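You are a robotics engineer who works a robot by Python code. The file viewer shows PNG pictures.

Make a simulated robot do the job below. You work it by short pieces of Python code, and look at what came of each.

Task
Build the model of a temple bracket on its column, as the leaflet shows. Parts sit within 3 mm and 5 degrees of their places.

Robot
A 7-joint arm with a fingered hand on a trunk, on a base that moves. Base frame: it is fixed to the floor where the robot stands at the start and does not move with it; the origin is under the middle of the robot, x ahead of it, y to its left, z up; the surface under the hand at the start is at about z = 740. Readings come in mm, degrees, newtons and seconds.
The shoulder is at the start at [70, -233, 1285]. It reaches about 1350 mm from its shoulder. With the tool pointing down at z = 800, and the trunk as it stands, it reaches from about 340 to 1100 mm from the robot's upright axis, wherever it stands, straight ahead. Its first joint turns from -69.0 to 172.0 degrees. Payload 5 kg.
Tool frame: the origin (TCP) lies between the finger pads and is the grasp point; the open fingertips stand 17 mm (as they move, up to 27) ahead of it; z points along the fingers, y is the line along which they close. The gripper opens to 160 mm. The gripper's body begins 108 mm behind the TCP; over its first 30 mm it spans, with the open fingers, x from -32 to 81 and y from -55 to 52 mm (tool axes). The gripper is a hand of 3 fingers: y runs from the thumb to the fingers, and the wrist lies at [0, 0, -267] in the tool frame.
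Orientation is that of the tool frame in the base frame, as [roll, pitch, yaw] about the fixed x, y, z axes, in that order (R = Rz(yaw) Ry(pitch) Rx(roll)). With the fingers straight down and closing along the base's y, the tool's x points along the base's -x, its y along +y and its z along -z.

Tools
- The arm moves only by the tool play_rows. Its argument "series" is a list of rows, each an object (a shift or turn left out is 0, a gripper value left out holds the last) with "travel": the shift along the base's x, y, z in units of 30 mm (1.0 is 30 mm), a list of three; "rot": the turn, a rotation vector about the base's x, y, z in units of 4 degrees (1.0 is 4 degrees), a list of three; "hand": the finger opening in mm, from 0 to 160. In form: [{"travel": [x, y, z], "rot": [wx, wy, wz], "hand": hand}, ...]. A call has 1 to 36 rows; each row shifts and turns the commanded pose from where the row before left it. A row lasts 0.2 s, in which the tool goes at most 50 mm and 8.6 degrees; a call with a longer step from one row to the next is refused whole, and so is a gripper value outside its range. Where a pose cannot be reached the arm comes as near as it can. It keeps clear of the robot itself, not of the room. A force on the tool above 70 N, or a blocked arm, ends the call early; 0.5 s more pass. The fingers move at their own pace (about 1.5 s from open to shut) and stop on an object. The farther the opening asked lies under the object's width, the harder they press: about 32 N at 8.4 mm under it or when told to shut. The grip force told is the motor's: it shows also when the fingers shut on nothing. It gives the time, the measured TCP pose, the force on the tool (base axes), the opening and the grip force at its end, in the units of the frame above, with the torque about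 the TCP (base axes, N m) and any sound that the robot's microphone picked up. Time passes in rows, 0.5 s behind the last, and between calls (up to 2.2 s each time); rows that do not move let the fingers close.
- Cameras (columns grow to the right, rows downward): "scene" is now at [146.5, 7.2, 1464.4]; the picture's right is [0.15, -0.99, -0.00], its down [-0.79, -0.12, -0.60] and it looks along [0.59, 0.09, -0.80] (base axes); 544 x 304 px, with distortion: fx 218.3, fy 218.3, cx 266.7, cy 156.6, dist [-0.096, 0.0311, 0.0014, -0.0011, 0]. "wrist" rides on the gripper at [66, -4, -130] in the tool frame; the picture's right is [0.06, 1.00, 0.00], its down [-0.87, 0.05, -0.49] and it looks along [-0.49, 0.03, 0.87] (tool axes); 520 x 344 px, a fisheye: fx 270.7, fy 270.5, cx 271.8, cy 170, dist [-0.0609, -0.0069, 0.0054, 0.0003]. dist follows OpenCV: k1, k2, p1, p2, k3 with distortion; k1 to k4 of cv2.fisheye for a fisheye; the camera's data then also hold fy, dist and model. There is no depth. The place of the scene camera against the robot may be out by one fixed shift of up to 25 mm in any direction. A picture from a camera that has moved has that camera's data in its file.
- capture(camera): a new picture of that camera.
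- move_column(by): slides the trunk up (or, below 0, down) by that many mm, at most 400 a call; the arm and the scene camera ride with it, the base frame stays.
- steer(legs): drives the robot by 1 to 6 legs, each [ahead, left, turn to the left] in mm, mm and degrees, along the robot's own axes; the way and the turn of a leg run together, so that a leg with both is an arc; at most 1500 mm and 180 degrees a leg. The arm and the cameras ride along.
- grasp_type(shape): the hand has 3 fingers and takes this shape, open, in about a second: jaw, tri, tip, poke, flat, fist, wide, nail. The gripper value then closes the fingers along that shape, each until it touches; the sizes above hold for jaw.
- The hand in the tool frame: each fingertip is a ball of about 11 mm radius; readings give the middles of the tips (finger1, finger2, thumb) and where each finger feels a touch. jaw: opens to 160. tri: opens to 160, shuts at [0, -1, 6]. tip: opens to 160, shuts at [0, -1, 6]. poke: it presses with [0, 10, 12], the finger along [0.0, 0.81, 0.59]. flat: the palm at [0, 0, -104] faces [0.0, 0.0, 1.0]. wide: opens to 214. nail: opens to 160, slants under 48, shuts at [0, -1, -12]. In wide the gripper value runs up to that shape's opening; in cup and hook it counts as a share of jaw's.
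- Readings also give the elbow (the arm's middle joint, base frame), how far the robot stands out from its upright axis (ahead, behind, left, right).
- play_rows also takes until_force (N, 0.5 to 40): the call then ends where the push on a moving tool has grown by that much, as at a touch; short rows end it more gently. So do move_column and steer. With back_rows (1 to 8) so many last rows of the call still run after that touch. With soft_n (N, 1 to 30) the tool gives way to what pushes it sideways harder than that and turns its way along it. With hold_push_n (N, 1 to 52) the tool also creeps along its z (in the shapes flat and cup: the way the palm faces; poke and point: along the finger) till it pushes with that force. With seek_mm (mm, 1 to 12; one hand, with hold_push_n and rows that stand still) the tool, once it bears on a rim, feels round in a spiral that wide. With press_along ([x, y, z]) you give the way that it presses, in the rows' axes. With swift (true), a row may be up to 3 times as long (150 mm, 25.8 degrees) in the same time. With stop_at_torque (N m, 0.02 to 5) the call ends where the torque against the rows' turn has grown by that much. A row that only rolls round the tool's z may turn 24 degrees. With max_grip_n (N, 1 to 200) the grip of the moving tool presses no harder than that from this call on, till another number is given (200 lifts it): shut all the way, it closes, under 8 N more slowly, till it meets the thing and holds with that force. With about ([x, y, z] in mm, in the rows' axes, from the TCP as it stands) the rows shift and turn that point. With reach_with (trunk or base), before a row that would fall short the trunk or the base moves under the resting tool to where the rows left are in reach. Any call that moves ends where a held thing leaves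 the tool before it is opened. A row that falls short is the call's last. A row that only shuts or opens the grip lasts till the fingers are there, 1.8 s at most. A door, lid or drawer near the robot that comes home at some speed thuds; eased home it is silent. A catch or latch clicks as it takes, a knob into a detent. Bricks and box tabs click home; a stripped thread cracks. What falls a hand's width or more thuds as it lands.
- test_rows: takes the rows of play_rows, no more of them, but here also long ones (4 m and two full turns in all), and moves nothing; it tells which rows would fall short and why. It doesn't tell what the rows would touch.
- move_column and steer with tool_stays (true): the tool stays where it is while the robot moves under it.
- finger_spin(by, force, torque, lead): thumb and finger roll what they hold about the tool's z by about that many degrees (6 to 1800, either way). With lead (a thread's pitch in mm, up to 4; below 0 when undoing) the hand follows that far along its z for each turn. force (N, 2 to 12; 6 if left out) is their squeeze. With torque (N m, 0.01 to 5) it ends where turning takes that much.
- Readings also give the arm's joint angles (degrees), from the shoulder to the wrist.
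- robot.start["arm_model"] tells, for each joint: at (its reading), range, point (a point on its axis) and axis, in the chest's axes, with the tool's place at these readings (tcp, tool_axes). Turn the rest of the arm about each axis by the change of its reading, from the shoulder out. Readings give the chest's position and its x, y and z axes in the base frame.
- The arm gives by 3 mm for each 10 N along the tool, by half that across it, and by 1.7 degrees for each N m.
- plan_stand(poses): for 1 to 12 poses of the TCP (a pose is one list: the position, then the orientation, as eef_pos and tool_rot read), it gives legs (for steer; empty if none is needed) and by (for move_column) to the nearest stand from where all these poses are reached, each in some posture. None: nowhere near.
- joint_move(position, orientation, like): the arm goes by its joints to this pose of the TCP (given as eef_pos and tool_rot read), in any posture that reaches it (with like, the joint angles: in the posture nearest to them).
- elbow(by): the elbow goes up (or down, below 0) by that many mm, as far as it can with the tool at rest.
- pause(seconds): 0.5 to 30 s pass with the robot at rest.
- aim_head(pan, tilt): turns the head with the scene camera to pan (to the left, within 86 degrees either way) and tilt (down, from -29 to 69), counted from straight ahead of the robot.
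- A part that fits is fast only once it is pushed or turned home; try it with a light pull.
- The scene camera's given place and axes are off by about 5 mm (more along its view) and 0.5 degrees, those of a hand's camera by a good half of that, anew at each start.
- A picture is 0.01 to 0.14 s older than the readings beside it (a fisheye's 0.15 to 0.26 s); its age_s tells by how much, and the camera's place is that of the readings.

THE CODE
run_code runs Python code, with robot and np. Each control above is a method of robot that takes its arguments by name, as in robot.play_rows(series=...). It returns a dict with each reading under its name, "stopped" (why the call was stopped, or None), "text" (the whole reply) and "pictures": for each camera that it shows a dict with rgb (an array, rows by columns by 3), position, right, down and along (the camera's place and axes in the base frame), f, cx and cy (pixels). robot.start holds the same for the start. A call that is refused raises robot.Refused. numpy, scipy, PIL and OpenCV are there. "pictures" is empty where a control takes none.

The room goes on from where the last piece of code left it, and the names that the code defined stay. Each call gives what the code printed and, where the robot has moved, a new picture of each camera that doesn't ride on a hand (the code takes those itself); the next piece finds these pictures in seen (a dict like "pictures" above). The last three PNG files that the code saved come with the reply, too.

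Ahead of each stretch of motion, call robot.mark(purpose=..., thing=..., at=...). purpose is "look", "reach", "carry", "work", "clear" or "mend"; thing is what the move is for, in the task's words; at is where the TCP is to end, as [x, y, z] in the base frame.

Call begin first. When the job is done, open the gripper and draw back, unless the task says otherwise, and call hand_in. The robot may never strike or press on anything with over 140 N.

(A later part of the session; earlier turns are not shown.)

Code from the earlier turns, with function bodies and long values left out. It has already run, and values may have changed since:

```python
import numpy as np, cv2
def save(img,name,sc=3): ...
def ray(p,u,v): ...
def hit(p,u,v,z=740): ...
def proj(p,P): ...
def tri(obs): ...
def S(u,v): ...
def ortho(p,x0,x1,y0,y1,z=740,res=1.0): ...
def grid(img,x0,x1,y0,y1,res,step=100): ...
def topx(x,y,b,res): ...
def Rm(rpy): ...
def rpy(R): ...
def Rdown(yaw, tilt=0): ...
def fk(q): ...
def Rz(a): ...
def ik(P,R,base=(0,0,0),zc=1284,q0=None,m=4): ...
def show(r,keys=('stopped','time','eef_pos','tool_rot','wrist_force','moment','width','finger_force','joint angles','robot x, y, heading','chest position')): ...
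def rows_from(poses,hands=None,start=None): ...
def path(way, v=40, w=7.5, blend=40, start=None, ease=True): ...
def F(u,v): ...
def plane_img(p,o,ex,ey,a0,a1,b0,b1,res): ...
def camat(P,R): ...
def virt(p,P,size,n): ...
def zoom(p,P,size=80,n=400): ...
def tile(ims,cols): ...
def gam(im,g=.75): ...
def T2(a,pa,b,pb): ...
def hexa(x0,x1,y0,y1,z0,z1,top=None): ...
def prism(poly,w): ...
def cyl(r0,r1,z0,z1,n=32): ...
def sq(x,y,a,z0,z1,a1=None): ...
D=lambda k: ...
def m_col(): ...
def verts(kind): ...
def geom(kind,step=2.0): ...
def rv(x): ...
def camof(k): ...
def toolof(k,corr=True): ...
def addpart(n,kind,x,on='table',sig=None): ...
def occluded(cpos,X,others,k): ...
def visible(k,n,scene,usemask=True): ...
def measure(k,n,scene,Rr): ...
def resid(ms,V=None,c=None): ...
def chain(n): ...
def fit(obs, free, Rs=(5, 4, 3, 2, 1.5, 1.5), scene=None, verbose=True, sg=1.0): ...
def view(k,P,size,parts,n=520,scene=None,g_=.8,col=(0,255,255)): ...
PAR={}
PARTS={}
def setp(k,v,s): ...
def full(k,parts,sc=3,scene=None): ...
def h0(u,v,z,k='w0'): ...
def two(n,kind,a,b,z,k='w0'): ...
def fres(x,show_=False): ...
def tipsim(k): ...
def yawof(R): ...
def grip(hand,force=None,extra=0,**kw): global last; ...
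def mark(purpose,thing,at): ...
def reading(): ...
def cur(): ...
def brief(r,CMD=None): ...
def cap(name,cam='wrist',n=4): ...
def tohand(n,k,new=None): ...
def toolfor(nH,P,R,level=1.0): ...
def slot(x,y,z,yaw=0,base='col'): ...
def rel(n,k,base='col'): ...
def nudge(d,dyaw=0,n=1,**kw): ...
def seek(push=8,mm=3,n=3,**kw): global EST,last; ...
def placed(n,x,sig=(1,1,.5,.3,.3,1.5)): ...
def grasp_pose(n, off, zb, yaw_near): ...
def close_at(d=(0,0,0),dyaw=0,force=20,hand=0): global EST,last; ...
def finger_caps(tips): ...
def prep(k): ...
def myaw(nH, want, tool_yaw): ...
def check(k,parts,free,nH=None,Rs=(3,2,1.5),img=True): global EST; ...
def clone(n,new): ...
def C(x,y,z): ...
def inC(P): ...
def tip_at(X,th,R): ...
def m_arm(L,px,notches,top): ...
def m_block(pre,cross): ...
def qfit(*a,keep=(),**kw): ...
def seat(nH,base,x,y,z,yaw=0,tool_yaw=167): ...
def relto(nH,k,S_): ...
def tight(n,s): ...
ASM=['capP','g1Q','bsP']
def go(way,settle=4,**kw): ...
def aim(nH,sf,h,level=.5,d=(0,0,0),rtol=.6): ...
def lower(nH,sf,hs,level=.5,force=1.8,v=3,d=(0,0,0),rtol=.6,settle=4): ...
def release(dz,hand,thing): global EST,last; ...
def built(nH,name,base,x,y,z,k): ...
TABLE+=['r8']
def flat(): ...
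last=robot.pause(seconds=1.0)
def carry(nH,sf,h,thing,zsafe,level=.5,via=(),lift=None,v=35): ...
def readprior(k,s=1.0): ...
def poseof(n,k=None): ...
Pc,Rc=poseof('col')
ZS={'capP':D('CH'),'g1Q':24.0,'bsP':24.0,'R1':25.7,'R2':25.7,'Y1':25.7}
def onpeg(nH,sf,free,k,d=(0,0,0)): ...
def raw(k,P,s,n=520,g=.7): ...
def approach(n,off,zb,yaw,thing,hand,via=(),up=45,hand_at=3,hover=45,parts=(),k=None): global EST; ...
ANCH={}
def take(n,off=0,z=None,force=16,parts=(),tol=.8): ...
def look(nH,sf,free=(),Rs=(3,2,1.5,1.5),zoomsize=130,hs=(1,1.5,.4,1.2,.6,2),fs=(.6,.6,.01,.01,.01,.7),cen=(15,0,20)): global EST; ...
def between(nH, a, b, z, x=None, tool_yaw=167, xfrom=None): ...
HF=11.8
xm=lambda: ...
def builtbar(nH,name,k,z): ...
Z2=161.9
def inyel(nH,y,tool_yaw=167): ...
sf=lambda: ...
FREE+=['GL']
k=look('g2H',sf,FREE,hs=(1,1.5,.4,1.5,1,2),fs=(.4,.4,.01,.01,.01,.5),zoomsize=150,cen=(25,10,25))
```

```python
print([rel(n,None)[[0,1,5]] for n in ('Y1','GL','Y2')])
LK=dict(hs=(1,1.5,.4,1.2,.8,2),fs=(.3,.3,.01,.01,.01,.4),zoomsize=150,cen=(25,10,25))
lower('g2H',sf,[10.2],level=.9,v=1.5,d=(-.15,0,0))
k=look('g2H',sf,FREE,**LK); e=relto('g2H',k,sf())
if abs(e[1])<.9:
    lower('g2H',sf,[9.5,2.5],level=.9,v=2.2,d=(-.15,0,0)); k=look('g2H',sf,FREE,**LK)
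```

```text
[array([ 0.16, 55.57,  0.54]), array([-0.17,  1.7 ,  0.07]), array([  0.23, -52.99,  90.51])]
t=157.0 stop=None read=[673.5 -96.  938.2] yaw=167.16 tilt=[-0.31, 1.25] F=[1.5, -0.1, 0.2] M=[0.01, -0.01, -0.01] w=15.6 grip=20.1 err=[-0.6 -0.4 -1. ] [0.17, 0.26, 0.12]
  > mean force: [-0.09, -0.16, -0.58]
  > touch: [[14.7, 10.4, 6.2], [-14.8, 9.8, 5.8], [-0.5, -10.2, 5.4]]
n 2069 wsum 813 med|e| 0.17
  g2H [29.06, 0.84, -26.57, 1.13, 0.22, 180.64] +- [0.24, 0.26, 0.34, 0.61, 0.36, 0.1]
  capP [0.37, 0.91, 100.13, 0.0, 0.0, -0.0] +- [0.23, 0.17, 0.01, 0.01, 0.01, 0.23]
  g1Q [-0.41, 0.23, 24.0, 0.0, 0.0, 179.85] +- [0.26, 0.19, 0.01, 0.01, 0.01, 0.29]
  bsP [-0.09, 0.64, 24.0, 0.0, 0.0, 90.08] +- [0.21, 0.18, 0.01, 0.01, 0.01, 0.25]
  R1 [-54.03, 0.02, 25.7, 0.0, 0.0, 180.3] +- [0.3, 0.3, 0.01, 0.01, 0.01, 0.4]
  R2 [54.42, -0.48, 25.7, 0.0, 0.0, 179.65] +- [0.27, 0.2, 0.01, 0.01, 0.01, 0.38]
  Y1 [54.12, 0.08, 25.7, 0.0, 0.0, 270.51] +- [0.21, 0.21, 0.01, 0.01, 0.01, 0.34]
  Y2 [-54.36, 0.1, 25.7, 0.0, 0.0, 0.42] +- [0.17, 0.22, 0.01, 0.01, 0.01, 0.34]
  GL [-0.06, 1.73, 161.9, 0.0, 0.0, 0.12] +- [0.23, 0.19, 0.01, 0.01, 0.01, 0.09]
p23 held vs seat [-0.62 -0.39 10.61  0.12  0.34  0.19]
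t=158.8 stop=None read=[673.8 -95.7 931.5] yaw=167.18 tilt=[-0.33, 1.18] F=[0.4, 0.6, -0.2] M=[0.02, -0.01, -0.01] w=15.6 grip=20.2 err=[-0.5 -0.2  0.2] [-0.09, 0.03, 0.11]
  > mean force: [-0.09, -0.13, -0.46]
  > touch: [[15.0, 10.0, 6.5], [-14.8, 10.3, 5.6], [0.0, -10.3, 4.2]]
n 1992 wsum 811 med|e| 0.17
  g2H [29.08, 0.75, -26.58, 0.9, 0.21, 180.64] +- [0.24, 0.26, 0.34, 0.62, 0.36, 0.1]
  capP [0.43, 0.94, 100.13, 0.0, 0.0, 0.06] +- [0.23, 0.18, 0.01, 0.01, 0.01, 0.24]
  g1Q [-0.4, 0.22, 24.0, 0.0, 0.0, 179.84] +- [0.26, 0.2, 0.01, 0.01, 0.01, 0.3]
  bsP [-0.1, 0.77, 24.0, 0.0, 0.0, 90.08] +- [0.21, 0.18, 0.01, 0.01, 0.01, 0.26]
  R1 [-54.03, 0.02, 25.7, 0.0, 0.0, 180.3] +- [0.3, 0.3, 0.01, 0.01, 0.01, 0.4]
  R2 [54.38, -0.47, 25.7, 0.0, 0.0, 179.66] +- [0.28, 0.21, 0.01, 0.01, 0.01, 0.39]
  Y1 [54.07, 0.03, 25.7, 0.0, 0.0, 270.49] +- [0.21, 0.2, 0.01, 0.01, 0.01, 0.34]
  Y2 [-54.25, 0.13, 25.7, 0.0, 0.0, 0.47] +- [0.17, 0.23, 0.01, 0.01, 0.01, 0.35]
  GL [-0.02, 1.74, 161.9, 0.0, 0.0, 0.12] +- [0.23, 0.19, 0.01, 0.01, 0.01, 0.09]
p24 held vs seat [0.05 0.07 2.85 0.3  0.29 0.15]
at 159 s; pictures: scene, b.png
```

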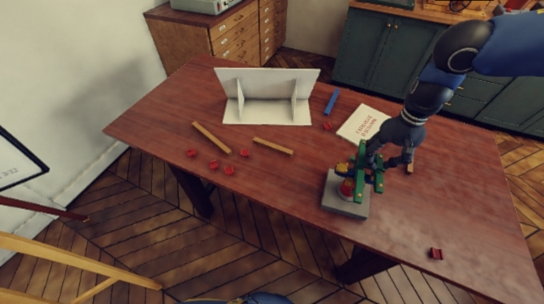

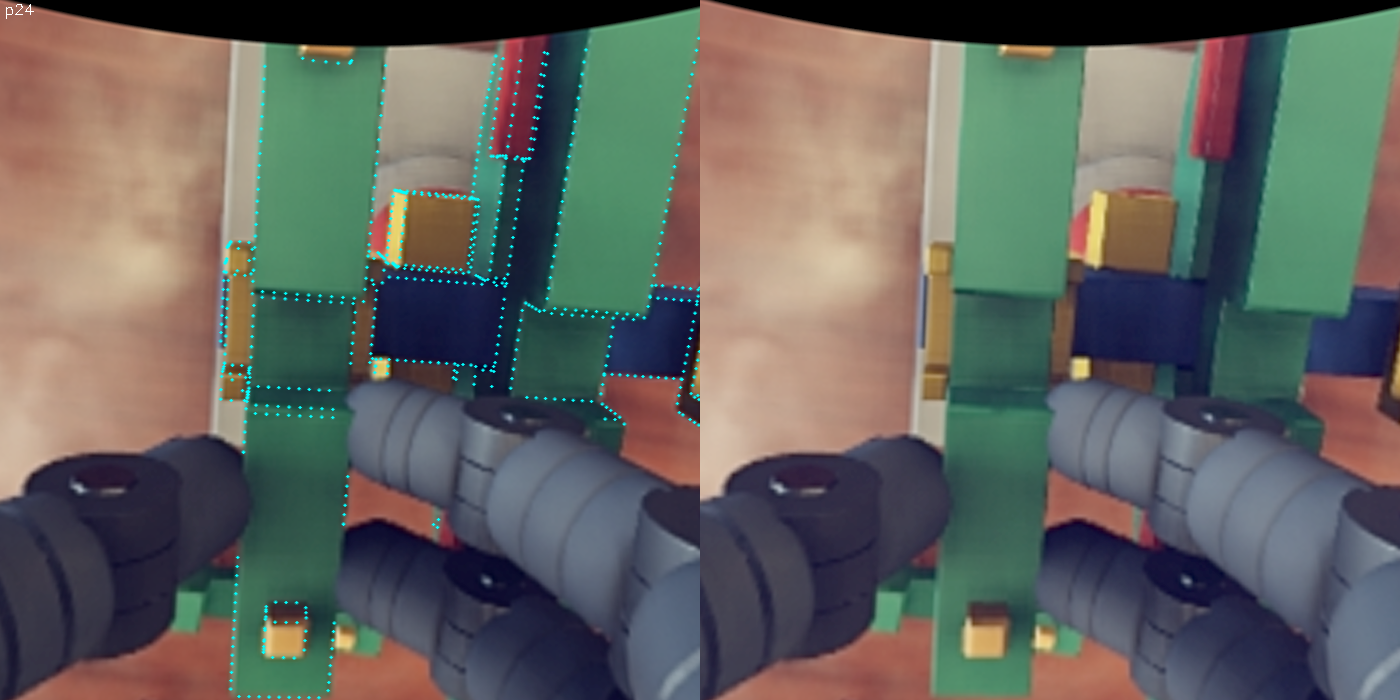

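```python
builtbar('g2H','G2',k,Z2)
release(2.1,28,'short green arm (step 8)')
k=look(None,None,['G2'],fs=None,zoomsize=150,cen=(25,10,25)); print([rel(n,None) for n in ('Y2','GL')])
```

```text
t=159.3 stop=None read=[674.4 -96.3 929.6] yaw=167.15 tilt=[-0.3, 1.17] F=[-0.4, 0.0, 0.1] M=[0.0, 0.02, -0.01] w=15.6 grip=20.2
  > touch: [[14.7, 10.5, 5.3], [-14.8, 10.5, 5.8], [-0.3, -9.8, 5.0]]
t=160.5 stop=None read=[674.5 -96.2 929.9] yaw=167.15 tilt=[-0.29, 1.17] F=[-1.2, -0.4, 0.5] M=[-0.01, -0.03, -0.01] w=26.8 grip=0.0
  > mean force: [-0.16, -0.03, -0.08]
  tips [[14.8, 23.6, 6.5], [-15.4, 23.9, 6.2], [-0.1, -25.6, 5.9]]
n 2149 wsum 868 med|e| 0.18
  G2 [0.15, -52.67, 161.68, 0.27, 0.53, 0.89] +- [0.36, 0.26, 0.63, 0.59, 0.43, 0.1]
[array([  0.33, -52.54, 149.83,   0.  ,   0.  ,  90.6 ]), array([ -0.02,   1.74, 161.9 ,   0.  ,   0.  ,   0.12])]
at 161 s; pictures: scene, b.png
```

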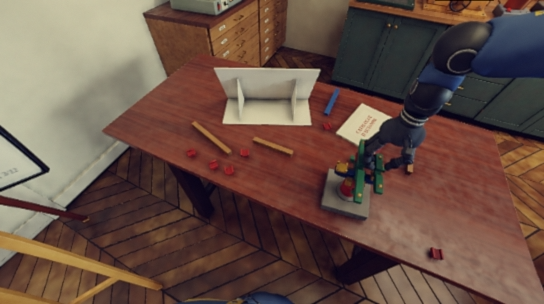

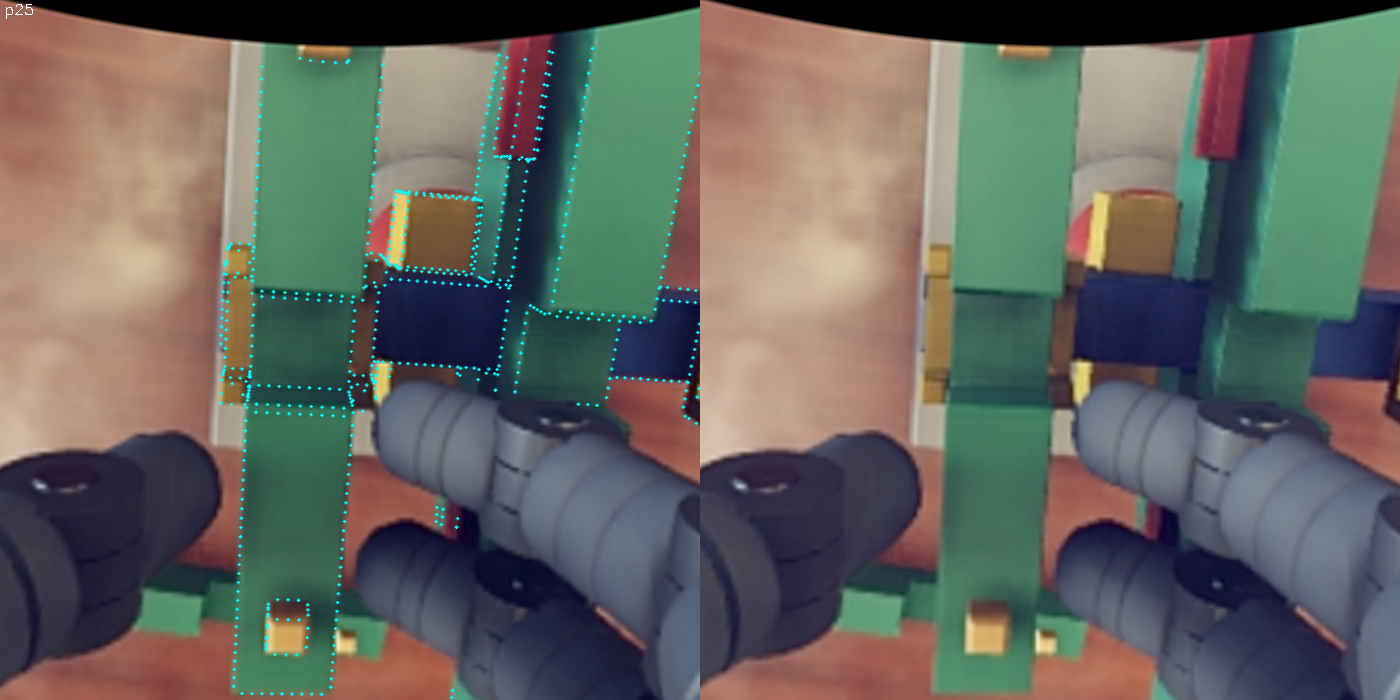

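```python
flat()
def hand_pts(P,R,tips=None,opening=35):
    tips=tips or [[15,opening/2+11,6],[-15,opening/2+11,6],[0,-opening/2-11,5]]
    out=[(P+R@X,r) for X,r in finger_caps(tips)]
    for z in np.arange(-118,-280,-15):
        for x in (-14,14):
            for y in (-37,-12,12,34): out.append((P+R@[x,y,z],20))
    for x in (45,66): out.append((P+R@[x,-4,-132],22))
    return out
def clearance(P,R,names,opening=35):
    H=hand_pts(P,R,opening=opening); X=np.array([h[0] for h in H]); r=np.array([h[1] for h in H]); res={}
    for n in names:
        Pn,Rn=poseof(n); Y=geom(PARTS[n]['kind'])['X']@Rn.T+Pn
        res[n]=round(float((np.linalg.norm(X[:,None]-Y[None],axis=-1)-r[:,None]).min()),1)
    return dict(sorted(res.items(),key=lambda a:a[1])[:4])
for off,yaw in ((30,251),(-30,251),(30,71)):
    G=grasp_pose('g3',off,21.6,yaw); print(off,yaw,G[0],clearance(*G,ASM+['col','ws2']))
    P,R=cur(); way=[(P+[0,0,50],R),((780,-165,980),Rdown((167+yaw)/2)),(G[0]+[0,0,150],G[1]),G]
    print(robot.test_rows(series=rows_from(path(way)))['text'].split('\n')[0], ik(G[0],G[1],(95,213,-2.7),q0=np.array(last['joint angles']))[0])
```

```text
30 251 [ 811.88 -114.03  767.86] {'GL': 1.8, 'col': 18.8, 'g1Q': 37.9, 'G2': 40.3}
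every row is in reach [ 104.61   38.89 -134.26  103.75  -53.5     3.6   -11.87]
-30 251 [ 791.96 -170.62  767.86] {'col': 16.2, 'G2': 40.1, 'GL': 54.8, 'R1': 68.2}
every row is in reach [ 103.04   46.23 -131.08  104.71  -57.24    1.46  -17.8 ]
30 71 [ 791.96 -170.62  767.86] {'col': 20.4, 'GL': 33.1, 'G2': 37.2, 'R1': 67.0}
every row is in reach [  93.34   50.43 -115.52  103.7   -67.12   -2.88  158.83]
at 161 s; pictures: scene
```

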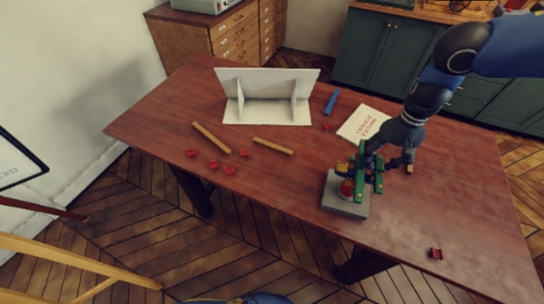

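```python
approach('g3',30.5,21.6,71,'short green arm (step 8)',35,via=[((745,-160,985),Rdown(115)),((791,-171,960),Rdown(74))],parts=['ws2','col','ws1','r6','r2'],up=50)
```

```text
grasp [ 791.79 -171.1   767.86] 70.61100107066345
t=165.2 stop=None read=[ 790.6 -170.4  766.9] yaw=70.61 tilt=[-0.29, -0.1] F=[0.5, 0.6, 0.9] M=[0.01, 0.02, -0.01] w=34.7 grip=0.0 err=[-1.2  0.7 -0.9] [-0.1, 0.29, -0.01]
  > mean force: [0.09, -0.39, -0.35]
n 489 wsum 360 med|e| 0.16
  g3 [802.72, -142.76, 0.0, 0.0, 0.0, 70.83] +- [0.22, 0.19, 0.01, 0.01, 0.01, 0.1]
  pic_g3a [0.64, -1.68, -0.58, -0.0, 0.05, -0.06] +- [0.32, 0.23, 0.28, 0.07, 0.07, 0.05]
in hand [ 29.97  -1.75 -26.17  -0.23  -0.2    0.28]
at 165 s; pictures: scene, a.png
```

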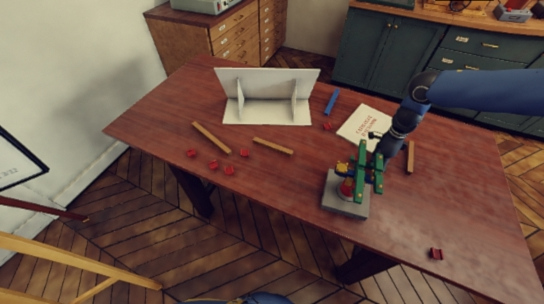

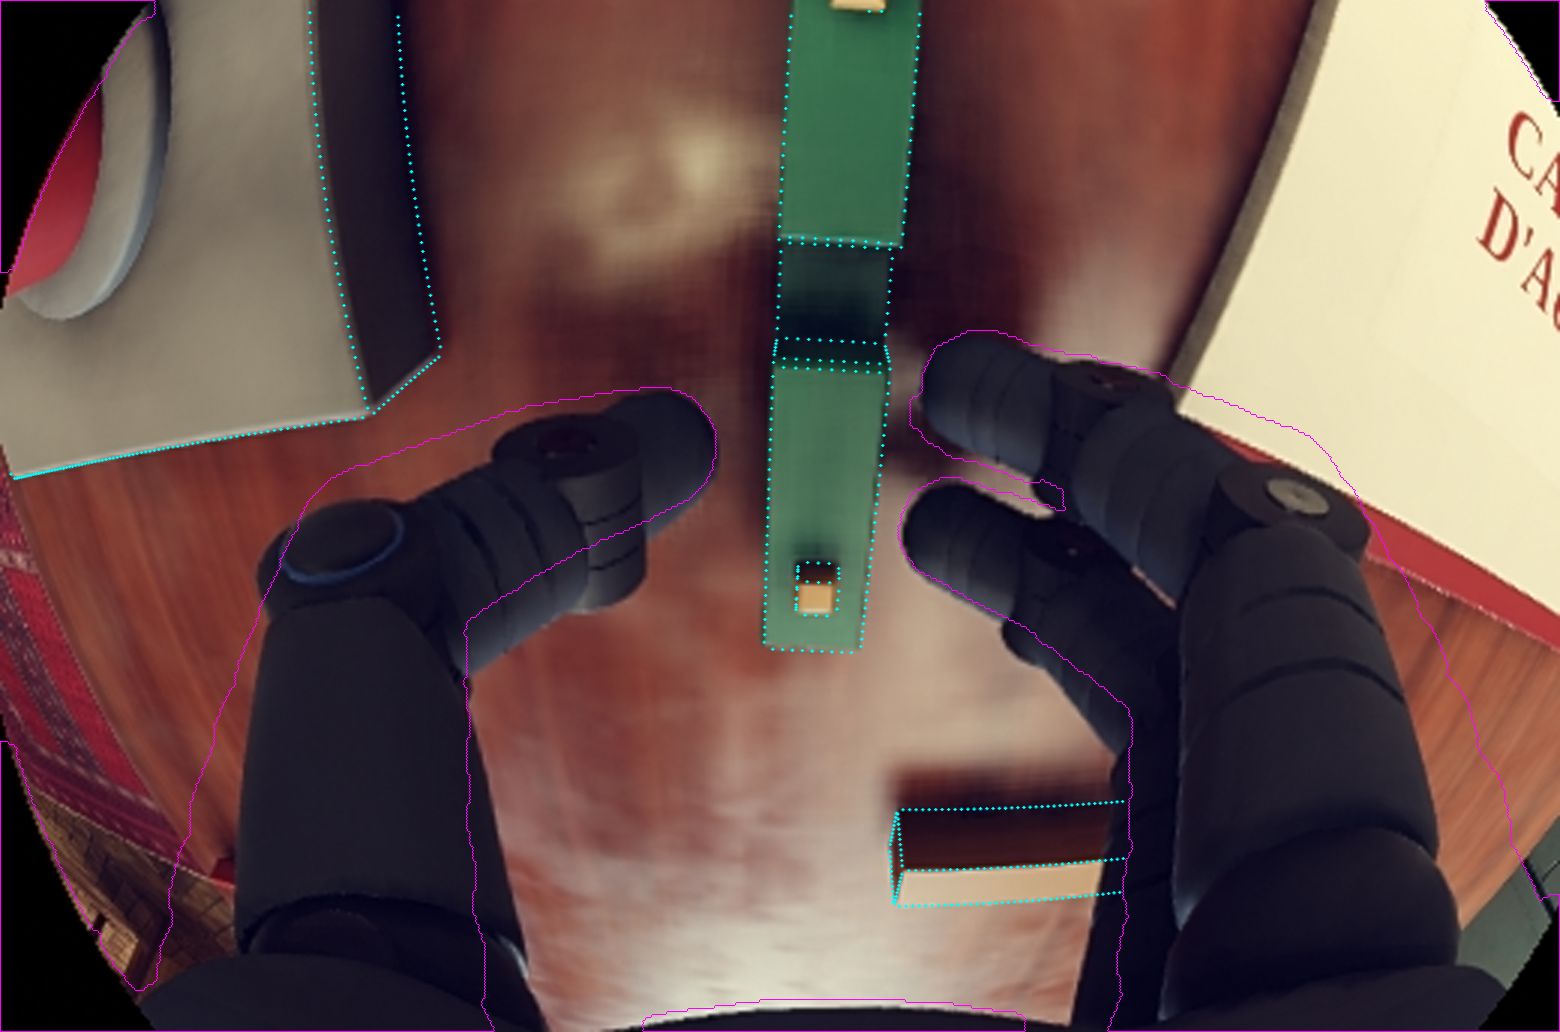

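```python
take('g3',30,-27.2,20,parts=['ws2','col'],tol=1.0)
TABLE.remove('g3'); FREE+=['G2']
sf=lambda: inyel('g3H','Y1')
PAR['g3H'][3]=ANCH['g3H'][1]+1.0; ANCH['g3H'][1:]+=[1.0,.35]; PAR['g3H'][4]=ANCH['g3H'][2]
carry('g3H',sf,13,'short green arm (step 8)',992,lift=992,level=.9,via=[((745,-60,992),Rdown(125))])
k=look('g3H',sf,FREE,hs=(1,1.5,.4,1.5,1,2),fs=(.4,.4,.01,.01,.01,.5),zoomsize=150,cen=(25,-15,25)); print([rel(n,None)[[0,1,5]] for n in ('Y1','GL','G2')])
```

```text
t=166.9 stop=None read=[ 792.1 -171.   767.8] yaw=70.59 tilt=[-0.27, -0.06] F=[0.5, 0.4, -0.7] M=[-0.05, 0.03, -0.02] w=15.5 grip=19.7
  > touch: [[14.8, 9.8, 5.9], [-15.0, 10.0, 6.3], [0.4, -10.2, 4.7]]
  tips [[14.7, 17.3, 6.0], [-14.5, 18.1, 6.3], [0.3, -19.0, 4.1]]
n 445 wsum 315 med|e| 0.17
  g3H [29.63, 0.66, -27.01, 0.8, -0.05, 0.87] +- [0.28, 0.38, 0.48, 0.88, 0.33, 0.1]
bottom over table -0.74
anchor [-26.57  -0.23  -0.19]
hover [698.6   10.18 942.5 ] 166.70015799629653
t=172.2 stop=None read=[698.9  10.4 944.4] yaw=166.45 tilt=[0.09, 1.06] F=[-0.1, 0.7, 0.1] M=[0.02, 0.01, 0.01] w=15.9 grip=20.0 err=[0.3 0.2 1.9] [0.36, -0.07, -0.25]
  > mean force: [0.09, 0.05, -0.61]
  > touch: [[15.4, 9.6, 6.0], [-14.7, 9.0, 5.8], [0.2, -9.5, 4.0]]
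n 2793 wsum 1033 med|e| 0.18
  g3H [29.96, 0.55, -26.53, 0.27, 0.47, 0.68] +- [0.23, 0.31, 0.35, 0.73, 0.36, 0.09]
  capP [0.43, 0.83, 100.13, 0.0, 0.0, 0.01] +- [0.25, 0.21, 0.01, 0.01, 0.01, 0.25]
  g1Q [-0.44, 0.27, 24.0, 0.0, 0.0, 179.97] +- [0.36, 0.2, 0.01, 0.01, 0.01, 0.31]
  bsP [-0.06, 0.63, 24.0, 0.0, 0.0, 90.07] +- [0.23, 0.23, 0.01, 0.01, 0.01, 0.29]
  R1 [-54.03, 0.02, 25.7, 0.0, 0.0, 180.3] +- [0.4, 0.4, 0.01, 0.01, 0.01, 0.5]
  R2 [54.41, -0.4, 25.7, 0.0, 0.0, 179.66] +- [0.37, 0.27, 0.01, 0.01, 0.01, 0.49]
  Y1 [54.17, 0.06, 25.7, 0.0, 0.0, 270.46] +- [0.24, 0.29, 0.01, 0.01, 0.01, 0.43]
  Y2 [-54.29, 0.25, 25.7, 0.0, 0.0, 0.51] +- [0.25, 0.28, 0.01, 0.01, 0.01, 0.45]
  GL [-0.13, 1.69, 161.9, 0.0, 0.0, -0.05] +- [0.23, 0.2, 0.01, 0.01, 0.01, 0.09]
  G2 [0.1, -52.96, 161.9, 0.0, 0.0, 1.09] +- [0.24, 0.19, 0.01, 0.01, 0.01, 0.14]
p26 held vs seat [ 0.83  1.11 15.87  0.56 -0.48 -0.43]
[array([ 0.24, 55.63,  0.54]), array([-0.13,  1.69, -0.05]), array([  0.1 , -52.96,   1.09])]
at 172 s; pictures: scene, b.png
```

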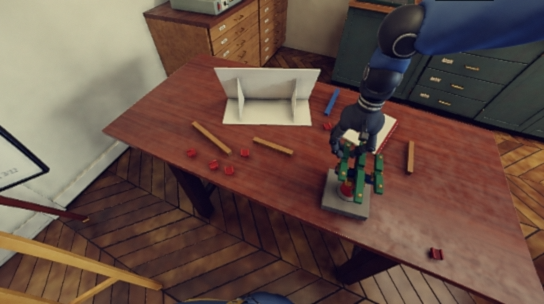

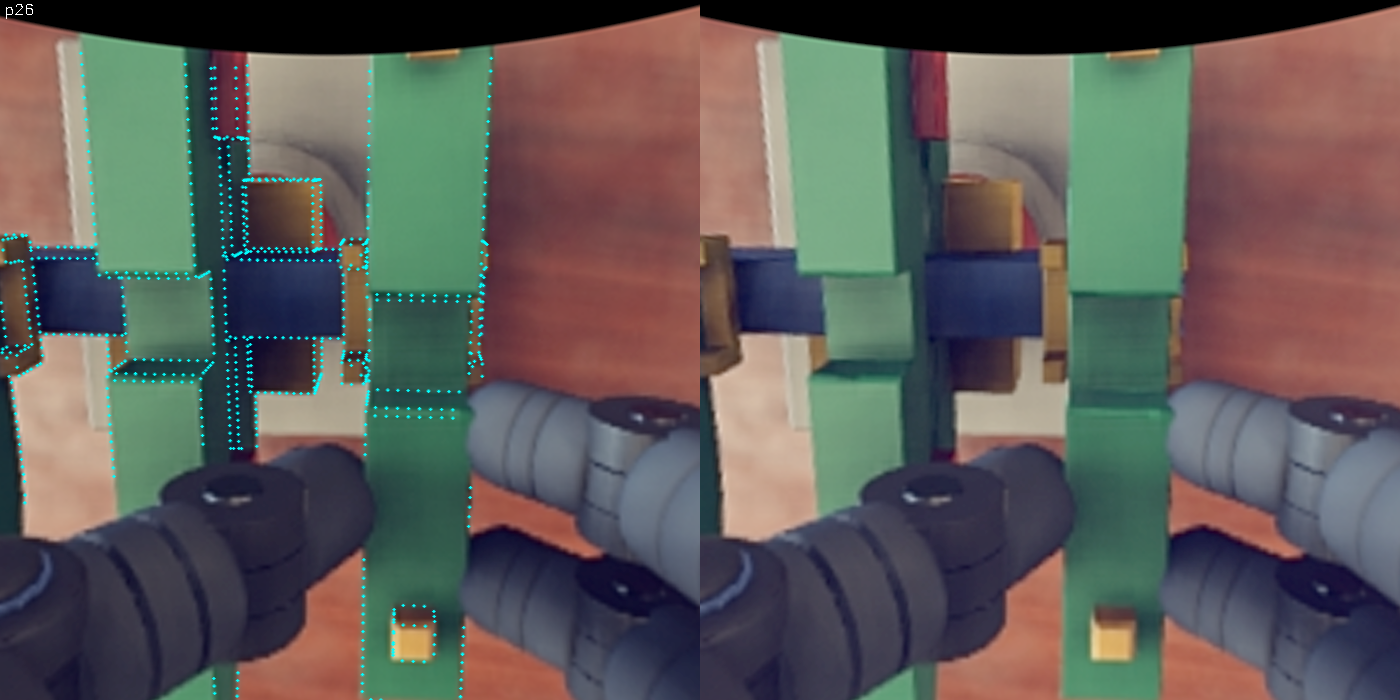

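```python
LK['cen']=(25,-15,25); dd=(-.2,-.1,0)
lower('g3H',sf,[10.2],level=.9,v=2,d=dd)
k=look('g3H',sf,FREE,**LK); e=relto('g3H',k,sf())
if abs(e[1])<1.0:
    lower('g3H',sf,[9.5,2.5],level=.9,v=2.2,d=dd); k=look('g3H',sf,FREE,**LK)
```

```text
t=173.8 stop=None read=[698.    9.8 938.4] yaw=167.03 tilt=[-0.43, 0.3] F=[0.2, -0.3, -1.2] M=[0.03, -0.01, -0.02] w=15.9 grip=20.3 err=[-0.9 -0.3 -0.7] [-0.03, 0.08, 0.18]
  > mean force: [0.14, -0.07, -0.41]
  > touch: [[14.2, 9.4, 6.4], [-15.7, 10.2, 4.9], [0.0, -9.3, 3.3]]
n 2598 wsum 994 med|e| 0.19
  g3H [30.0, 0.56, -26.52, 0.31, 0.37, 0.7] +- [0.23, 0.29, 0.34, 0.69, 0.36, 0.09]
  capP [0.39, 0.82, 100.13, 0.0, 0.0, -0.1] +- [0.2, 0.18, 0.01, 0.01, 0.01, 0.22]
  g1Q [-0.45, 0.24, 24.0, 0.0, 0.0, 179.97] +- [0.29, 0.17, 0.01, 0.01, 0.01, 0.26]
  bsP [-0.1, 0.59, 24.0, 0.0, 0.0, 90.09] +- [0.19, 0.19, 0.01, 0.01, 0.01, 0.25]
  R1 [-54.03, 0.02, 25.7, 0.0, 0.0, 180.3] +- [0.3, 0.3, 0.01, 0.01, 0.01, 0.4]
  R2 [54.42, -0.37, 25.7, 0.0, 0.0, 179.67] +- [0.29, 0.22, 0.01, 0.01, 0.01, 0.39]
  Y1 [54.22, 0.13, 25.7, 0.0, 0.0, 270.4] +- [0.19, 0.23, 0.01, 0.01, 0.01, 0.35]
  Y2 [-54.28, 0.25, 25.7, 0.0, 0.0, 0.53] +- [0.21, 0.23, 0.01, 0.01, 0.01, 0.37]
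  GL [-0.03, 1.69, 161.9, 0.0, 0.0, -0.08] +- [0.19, 0.17, 0.01, 0.01, 0.01, 0.08]
  G2 [0.03, -53.02, 161.9, 0.0, 0.0, 1.09] +- [0.2, 0.16, 0.01, 0.01, 0.01, 0.14]
p27 held vs seat [ 0.07 -0.22  9.87 -0.13  0.19  0.32]
t=175.6 stop=None read=[698.6   9.2 930.7] yaw=167.08 tilt=[-0.48, 0.29] F=[0.1, -0.3, 0.5] M=[-0.01, 0.01, 0.01] w=16.1 grip=20.4 err=[-0.4 -1.  -0.6] [0.04, -0.0, 0.01]
  > mean force: [-0.11, 0.1, -0.63]
  > touch: [[14.7, 10.5, 5.9], [-14.8, 9.9, 6.0], [-0.3, -9.6, 3.8]]
n 2499 wsum 986 med|e| 0.19
  g3H [30.02, 0.6, -26.52, 0.43, 0.36, 0.7] +- [0.23, 0.29, 0.34, 0.69, 0.36, 0.09]
  capP [0.38, 0.83, 100.13, 0.0, 0.0, -0.04] +- [0.2, 0.18, 0.01, 0.01, 0.01, 0.22]
  g1Q [-0.48, 0.29, 24.0, 0.0, 0.0, 179.92] +- [0.28, 0.18, 0.01, 0.01, 0.01, 0.27]
  bsP [-0.08, 0.36, 24.0, 0.0, 0.0, 90.05] +- [0.19, 0.19, 0.01, 0.01, 0.01, 0.25]
  R1 [-54.03, 0.02, 25.7, 0.0, 0.0, 180.3] +- [0.3, 0.3, 0.01, 0.01, 0.01, 0.4]
  R2 [54.45, -0.4, 25.7, 0.0, 0.0, 179.7] +- [0.28, 0.22, 0.01, 0.01, 0.01, 0.39]
  Y1 [54.08, 0.12, 25.7, 0.0, 0.0, 270.38] +- [0.2, 0.22, 0.01, 0.01, 0.01, 0.34]
  Y2 [-54.27, 0.28, 25.7, 0.0, 0.0, 0.52] +- [0.21, 0.22, 0.01, 0.01, 0.01, 0.37]
  GL [0.04, 1.72, 161.9, 0.0, 0.0, -0.05] +- [0.2, 0.17, 0.01, 0.01, 0.01, 0.08]
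  G2 [0.06, -53.19, 161.9, 0.0, 0.0, 1.09] +- [0.2, 0.16, 0.01, 0.01, 0.01, 0.14]
p28 held vs seat [-0.42 -0.19  2.08 -0.25  0.23  0.33]
at 176 s; pictures: scene, b.png
```

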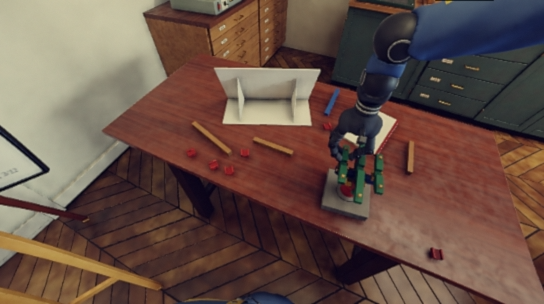

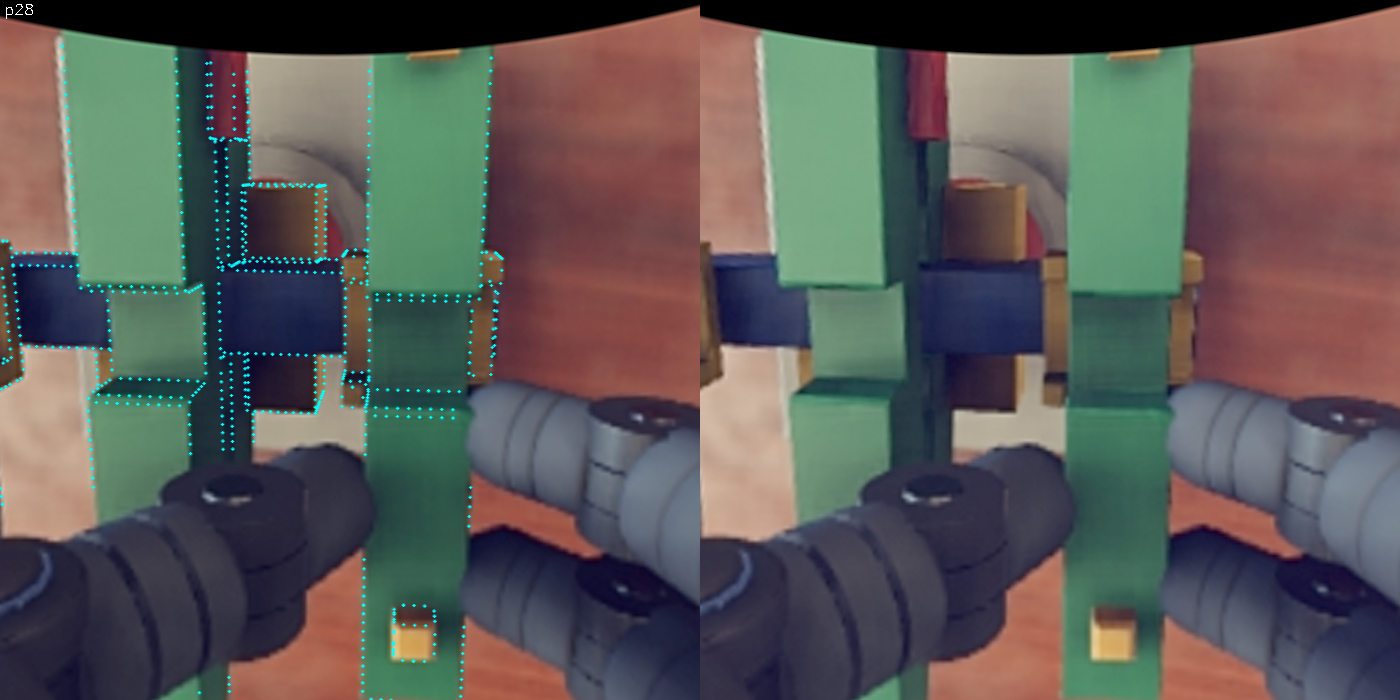

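```python
builtbar('g3H','G3',k,Z2)
release(1.5,27,'short green arm (step 8)')
k=look(None,None,['G3'],fs=None,zoomsize=150,cen=(25,-15,25)); flat(); print([(n,rel(n,None)[[0,1,5]]) for n in ('Y1','G3','GL','G2','Y2')])
```

```text
t=176.1 stop=None read=[698.6   8.8 928.6] yaw=167.05 tilt=[-0.48, 0.28] F=[-0.1, -0.1, -0.1] M=[0.05, -0.03, 0.02] w=16.1 grip=19.8
  > touch: [[15.4, 9.7, 5.3], [-15.2, 9.6, 6.0], [-0.1, -10.4, 4.0]]
t=177.4 stop=None read=[698.6   8.7 928.7] yaw=167.05 tilt=[-0.48, 0.27] F=[-0.1, 0.0, -0.8] M=[-0.02, 0.01, -0.02] w=26.6 grip=0.0
  > mean force: [0.05, -0.04, -0.2]
  tips [[15.1, 24.4, 6.7], [-15.7, 23.9, 5.9], [0.5, -25.0, 4.1]]
n 2473 wsum 998 med|e| 0.21
  G3 [-0.38, 54.91, 162.08, 0.54, 0.52, -179.3] +- [0.37, 0.27, 0.66, 0.62, 0.44, 0.1]
[('Y1', array([ 0.18, 55.27,  0.38])), ('G3', array([  -0.38,   54.91, -179.3 ])), ('GL', array([ 0.04,  1.72, -0.05])), ('G2', array([  0.06, -53.19,   1.09])), ('Y2', array([  0.03, -53.07,  90.52]))]
at 177 s; pictures: scene, b.png
```

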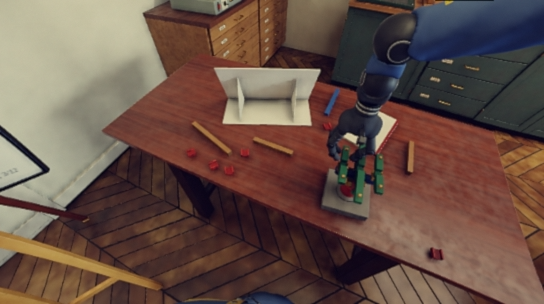

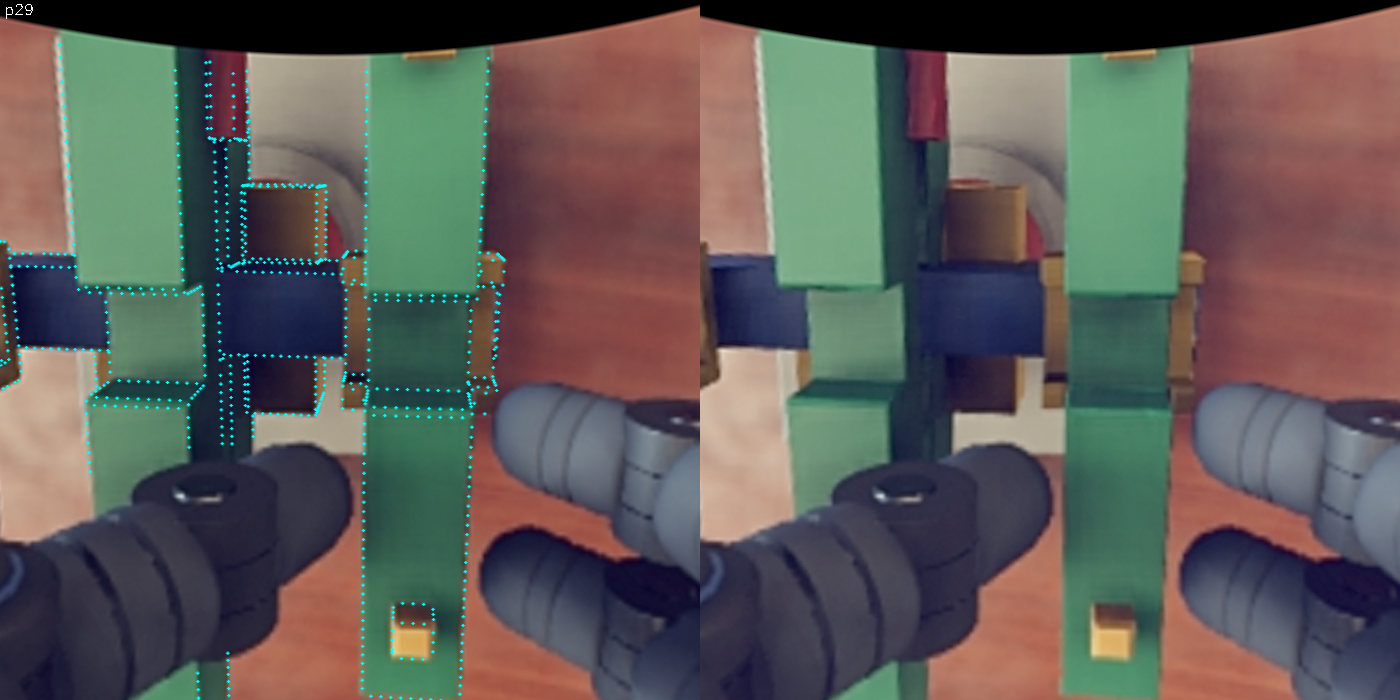

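```python
import inspect
p=cap('sc_now','scene'); save(p['rgb'],'a.png',3)
p=cap('wr_now'); save(p['rgb'],'b.png',3)
print(last['eef_pos'],last['tool_rot'],last['joint angles'],last.get('elbow'))
for n in PAR:
    if not n.startswith('pic_'): print(n,np.round(PAR[n],2), PARTS.get(n))
```

```text
[699.0, 9.2, 928.9] [179.8, -0.5, 167.0] [113.9, 37.8, -121.2, 125.5, -66.3, 6.6, 94.1] [568.9, -362.2, 1456.5]
w [19.8] None
h [25.58] None
nw [20.22] None
he [10.25] None
cl [23.82] None
ps [7.69] None
ph [6.51] None
pc [1.] None
pt [7.77] None
Ls [144.09] None
px [54.05] None
Ll [239.8] None
pxl [102.05] None
Lb [224.64] None
Lws [180.02] None
Lwl [261.67] None
ww [20.03] None
wh [23.34] None
Ka [57.99] None
Kc [20.72] None
Kht [13.58] None
Khf [23.74] None
KH [35.66] None
Kb [42.28] None
Ra [31.97] None
Rc [20.98] None
Rht [6.81] None
Rhf [11.64] None
RH [19.75] None
Rb [23.06] None
Pa [159.19] None
Ph [34.34] None
CH [100.13] None
Cr [28.] None
Crt [25.13] None
Cc [5.] None
Ts [15.79] None
Th [11.24] None
Tc [1.] None
Tt [15.71] None
tz [740.66] None
he6 [-1.63 -0.61  0.83 -0.04  0.18  0.11] None
sc6 [20.  0.  0.  0.  0.  0.] None
cap [709.49 268.74   0.     0.     0.    46.13] {'kind': 'cap', 'on': 'table'}
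bs [784.34 239.53   0.     0.     0.    71.51] {'kind': 'bs', 'on': 'table'}
g1 [728.84 127.32   0.     0.     0.   -24.76] {'kind': 'gs', 'on': 'table'}
ws1 [855.91 249.96   0.     0.     0.    69.54] {'kind': 'ws', 'on': 'table'}
y1 [635.7  206.57   0.     0.     0.    -8.31] {'kind': 'yel', 'on': 'table'}
r1 [869.57  63.71   0.     0.     0.   -19.31] {'kind': 'red', 'on': 'table'}
r2 [812.06 361.28   0.     0.     0.     9.64] {'kind': 'red', 'on': 'table'}
r3 [718.   408.7    0.     0.     0.    20.57] {'kind': 'red', 'on': 'table'}
r4 [736.78 476.51   0.     0.     0.   123.97] {'kind': 'red', 'on': 'table'}
r5 [789.1  586.36   0.     0.     0.   124.89] {'kind': 'red', 'on': 'table'}
wl [881.16 526.93   0.     0.     0.    52.72] {'kind': 'wl', 'on': 'table'}
g2 [ 670.04 -253.29    0.      0.      0.    -24.95] {'kind': 'gs', 'on': 'table'}
g3 [ 802.72 -142.76    0.      0.      0.     70.83] {'kind': 'gs', 'on': 'table'}
ws2 [ 861.92 -337.66    0.      0.      0.    -18.96] {'kind': 'ws', 'on': 'table'}
gl [ 623.53 -316.49    0.      0.      0.    -18.43] {'kind': 'gl', 'on': 'table'}
bl [1187.16  -30.14    0.      0.      0.    -20.42] {'kind': 'bl', 'on': 'table'}
y2 [ 779.14 -380.17    0.      0.      0.    135.42] {'kind': 'yel', 'on': 'table'}
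r6 [1005.28    8.67    0.      0.      0.     14.11] {'kind': 'red', 'on': 'table'}
col [657.14 -37.68   0.     0.     0.   -12.74] {'kind': 'col', 'on': 'table'}
capH [ -0.35   0.78 -23.61   0.     0.33 179.75] {'kind': 'cap', 'on': 'hand'}
capP [  0.38   0.83 100.13   0.     0.    -0.04] {'kind': 'cap', 'on': 'col'}
g1H [ 30.43  -0.85 -23.22   1.04  -0.24 176.86] {'kind': 'gs', 'on': 'hand'}
g1P [  1.95   0.14  24.1    0.     0.   180.48] {'kind': 'gs', 'on': 'capP'}
bs2 [784.64 240.24   0.     0.     0.    70.81] {'kind': 'bs', 'on': 'table'}
capHc2 [ -0.28   0.44 -24.02   0.33   0.27 179.79] {'kind': 'cap', 'on': 'hand'}
capHc3 [ -0.24   0.36 -23.97   0.11   0.18 179.94] {'kind': 'cap', 'on': 'hand'}
capHc6 [ -0.1   -0.33 -23.9    0.43   0.24 179.58] {'kind': 'cap', 'on': 'hand'}
nc [1.2] None
Kch [1.] None
Rch [1.] None
g1Q [ -0.48   0.29  24.     0.     0.   179.92] {'kind': 'gs', 'on': 'capP'}
bsH [ 48.43   0.36 -26.63   1.66   0.85 178.33] {'kind': 'bs', 'on': 'hand'}
bsP [-0.08  0.36 24.    0.    0.   90.05] {'kind': 'bs', 'on': 'capP'}
r1H [  -0.27    1.59  -20.44   -0.35   -0.32 -180.24] {'kind': 'red', 'on': 'hand'}
R1 [-54.03   0.02  25.7    0.     0.   180.3 ] {'kind': 'red', 'on': 'g1Q'}
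r7 [ 523.38 -202.04    0.      0.      0.    -41.53] {'kind': 'red', 'on': 'table'}
r8 [ 467.54 -313.97    0.      0.      0.     -9.5 ] {'kind': 'red', 'on': 'table'}
r7H [ -0.38  -0.35 -21.01   0.87  -0.3  180.62] {'kind': 'red', 'on': 'hand'}
R2 [ 54.45  -0.4   25.7    0.     0.   179.7 ] {'kind': 'red', 'on': 'g1Q'}
y1H [  0.41   0.41 -18.08   0.29  -1.72  89.82] {'kind': 'yel', 'on': 'hand'}
Y1 [ 54.08   0.12  25.7    0.     0.   270.38] {'kind': 'yel', 'on': 'bsP'}
y2H [   0.19   -0.49  -18.18   -0.66   -1.97 -179.64] {'kind': 'yel', 'on': 'hand'}
y1m [639.88 206.7    0.     0.     0.    -6.93] {'kind': 'yel', 'on': 'table'}
bsP@bse [-0.1   0.62 24.1   0.    0.   89.8 ] {'kind': 'bs', 'on': 'capP@bse'}
g1Q@bse [ -0.    0.3  24.1   0.    0.  180. ] {'kind': 'gs', 'on': 'capP@bse'}
capP@bse [ -0.13   0.3  100.15   0.     0.     0.76] {'kind': 'cap', 'on': 'col'}
capP@p5 [  0.27   0.36 100.15   0.     0.     0.29] {'kind': 'cap', 'on': 'col'}
g1Q@p5 [ -1.7    0.19  24.1    0.     0.   179.85] {'kind': 'gs', 'on': 'capP@p5'}
bsP@p5 [-0.1   0.51 24.1   0.    0.   89.94] {'kind': 'bs', 'on': 'capP@p5'}
R1@p5 [-55.28   0.1   25.71   0.     0.   180.09] {'kind': 'red', 'on': 'g1Q@p5'}
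capP@p9 [  0.12   0.05 100.15   0.     0.     0.18] {'kind': 'cap', 'on': 'col'}
g1Q@p9 [ -0.27   0.27  24.1    0.     0.   179.75] {'kind': 'gs', 'on': 'capP@p9'}
bsP@p9 [ 0.01  0.25 24.1   0.    0.   89.98] {'kind': 'bs', 'on': 'capP@p9'}
R1@p9 [-54.19  -0.1   25.71   0.     0.   180.26] {'kind': 'red', 'on': 'g1Q@p9'}
R2@p9 [ 54.29  -0.12  25.71   0.     0.   179.77] {'kind': 'red', 'on': 'g1Q@p9'}
capP@p13 [ -0.33   0.71 100.15   0.     0.    -0.07] {'kind': 'cap', 'on': 'col'}
g1Q@p13 [ -0.53   0.3   24.1    0.     0.   180.04] {'kind': 'gs', 'on': 'capP@p13'}
bsP@p13 [-0.41  0.68 24.1   0.    0.   89.66] {'kind': 'bs', 'on': 'capP@p13'}
R1@p13 [-54.07   0.04  25.71   0.     0.   180.26] {'kind': 'red', 'on': 'g1Q@p13'}
R2@p13 [ 54.71   0.13  25.71   0.     0.   179.49] {'kind': 'red', 'on': 'g1Q@p13'}
Y1@p13 [ 54.39   0.33  25.71   0.     0.   270.59] {'kind': 'yel', 'on': 'bsP@p13'}
Y2 [-54.27   0.28  25.7    0.     0.     0.52] {'kind': 'yel', 'on': 'bsP'}
glH [ 29.39   0.44 -27.46   2.41   0.91 180.49] {'kind': 'gl', 'on': 'hand'}
GL [  0.04   1.72 161.9    0.     0.    -0.05] {'kind': 'gl', 'on': 'col'}
g2H [ 29.08   0.75 -26.58   0.9    0.21 180.64] {'kind': 'gs', 'on': 'hand'}
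G2 [  0.06 -53.19 161.9    0.     0.     1.09] {'kind': 'gs', 'on': 'col'}
g3H [ 30.02   0.6  -26.52   0.43   0.36   0.7 ] {'kind': 'gs', 'on': 'hand'}
G3 [  -0.38   54.91  161.9     0.      0.   -179.3 ] {'kind': 'gs', 'on': 'col'}
at 177 s; pictures: a.png, b.png
```

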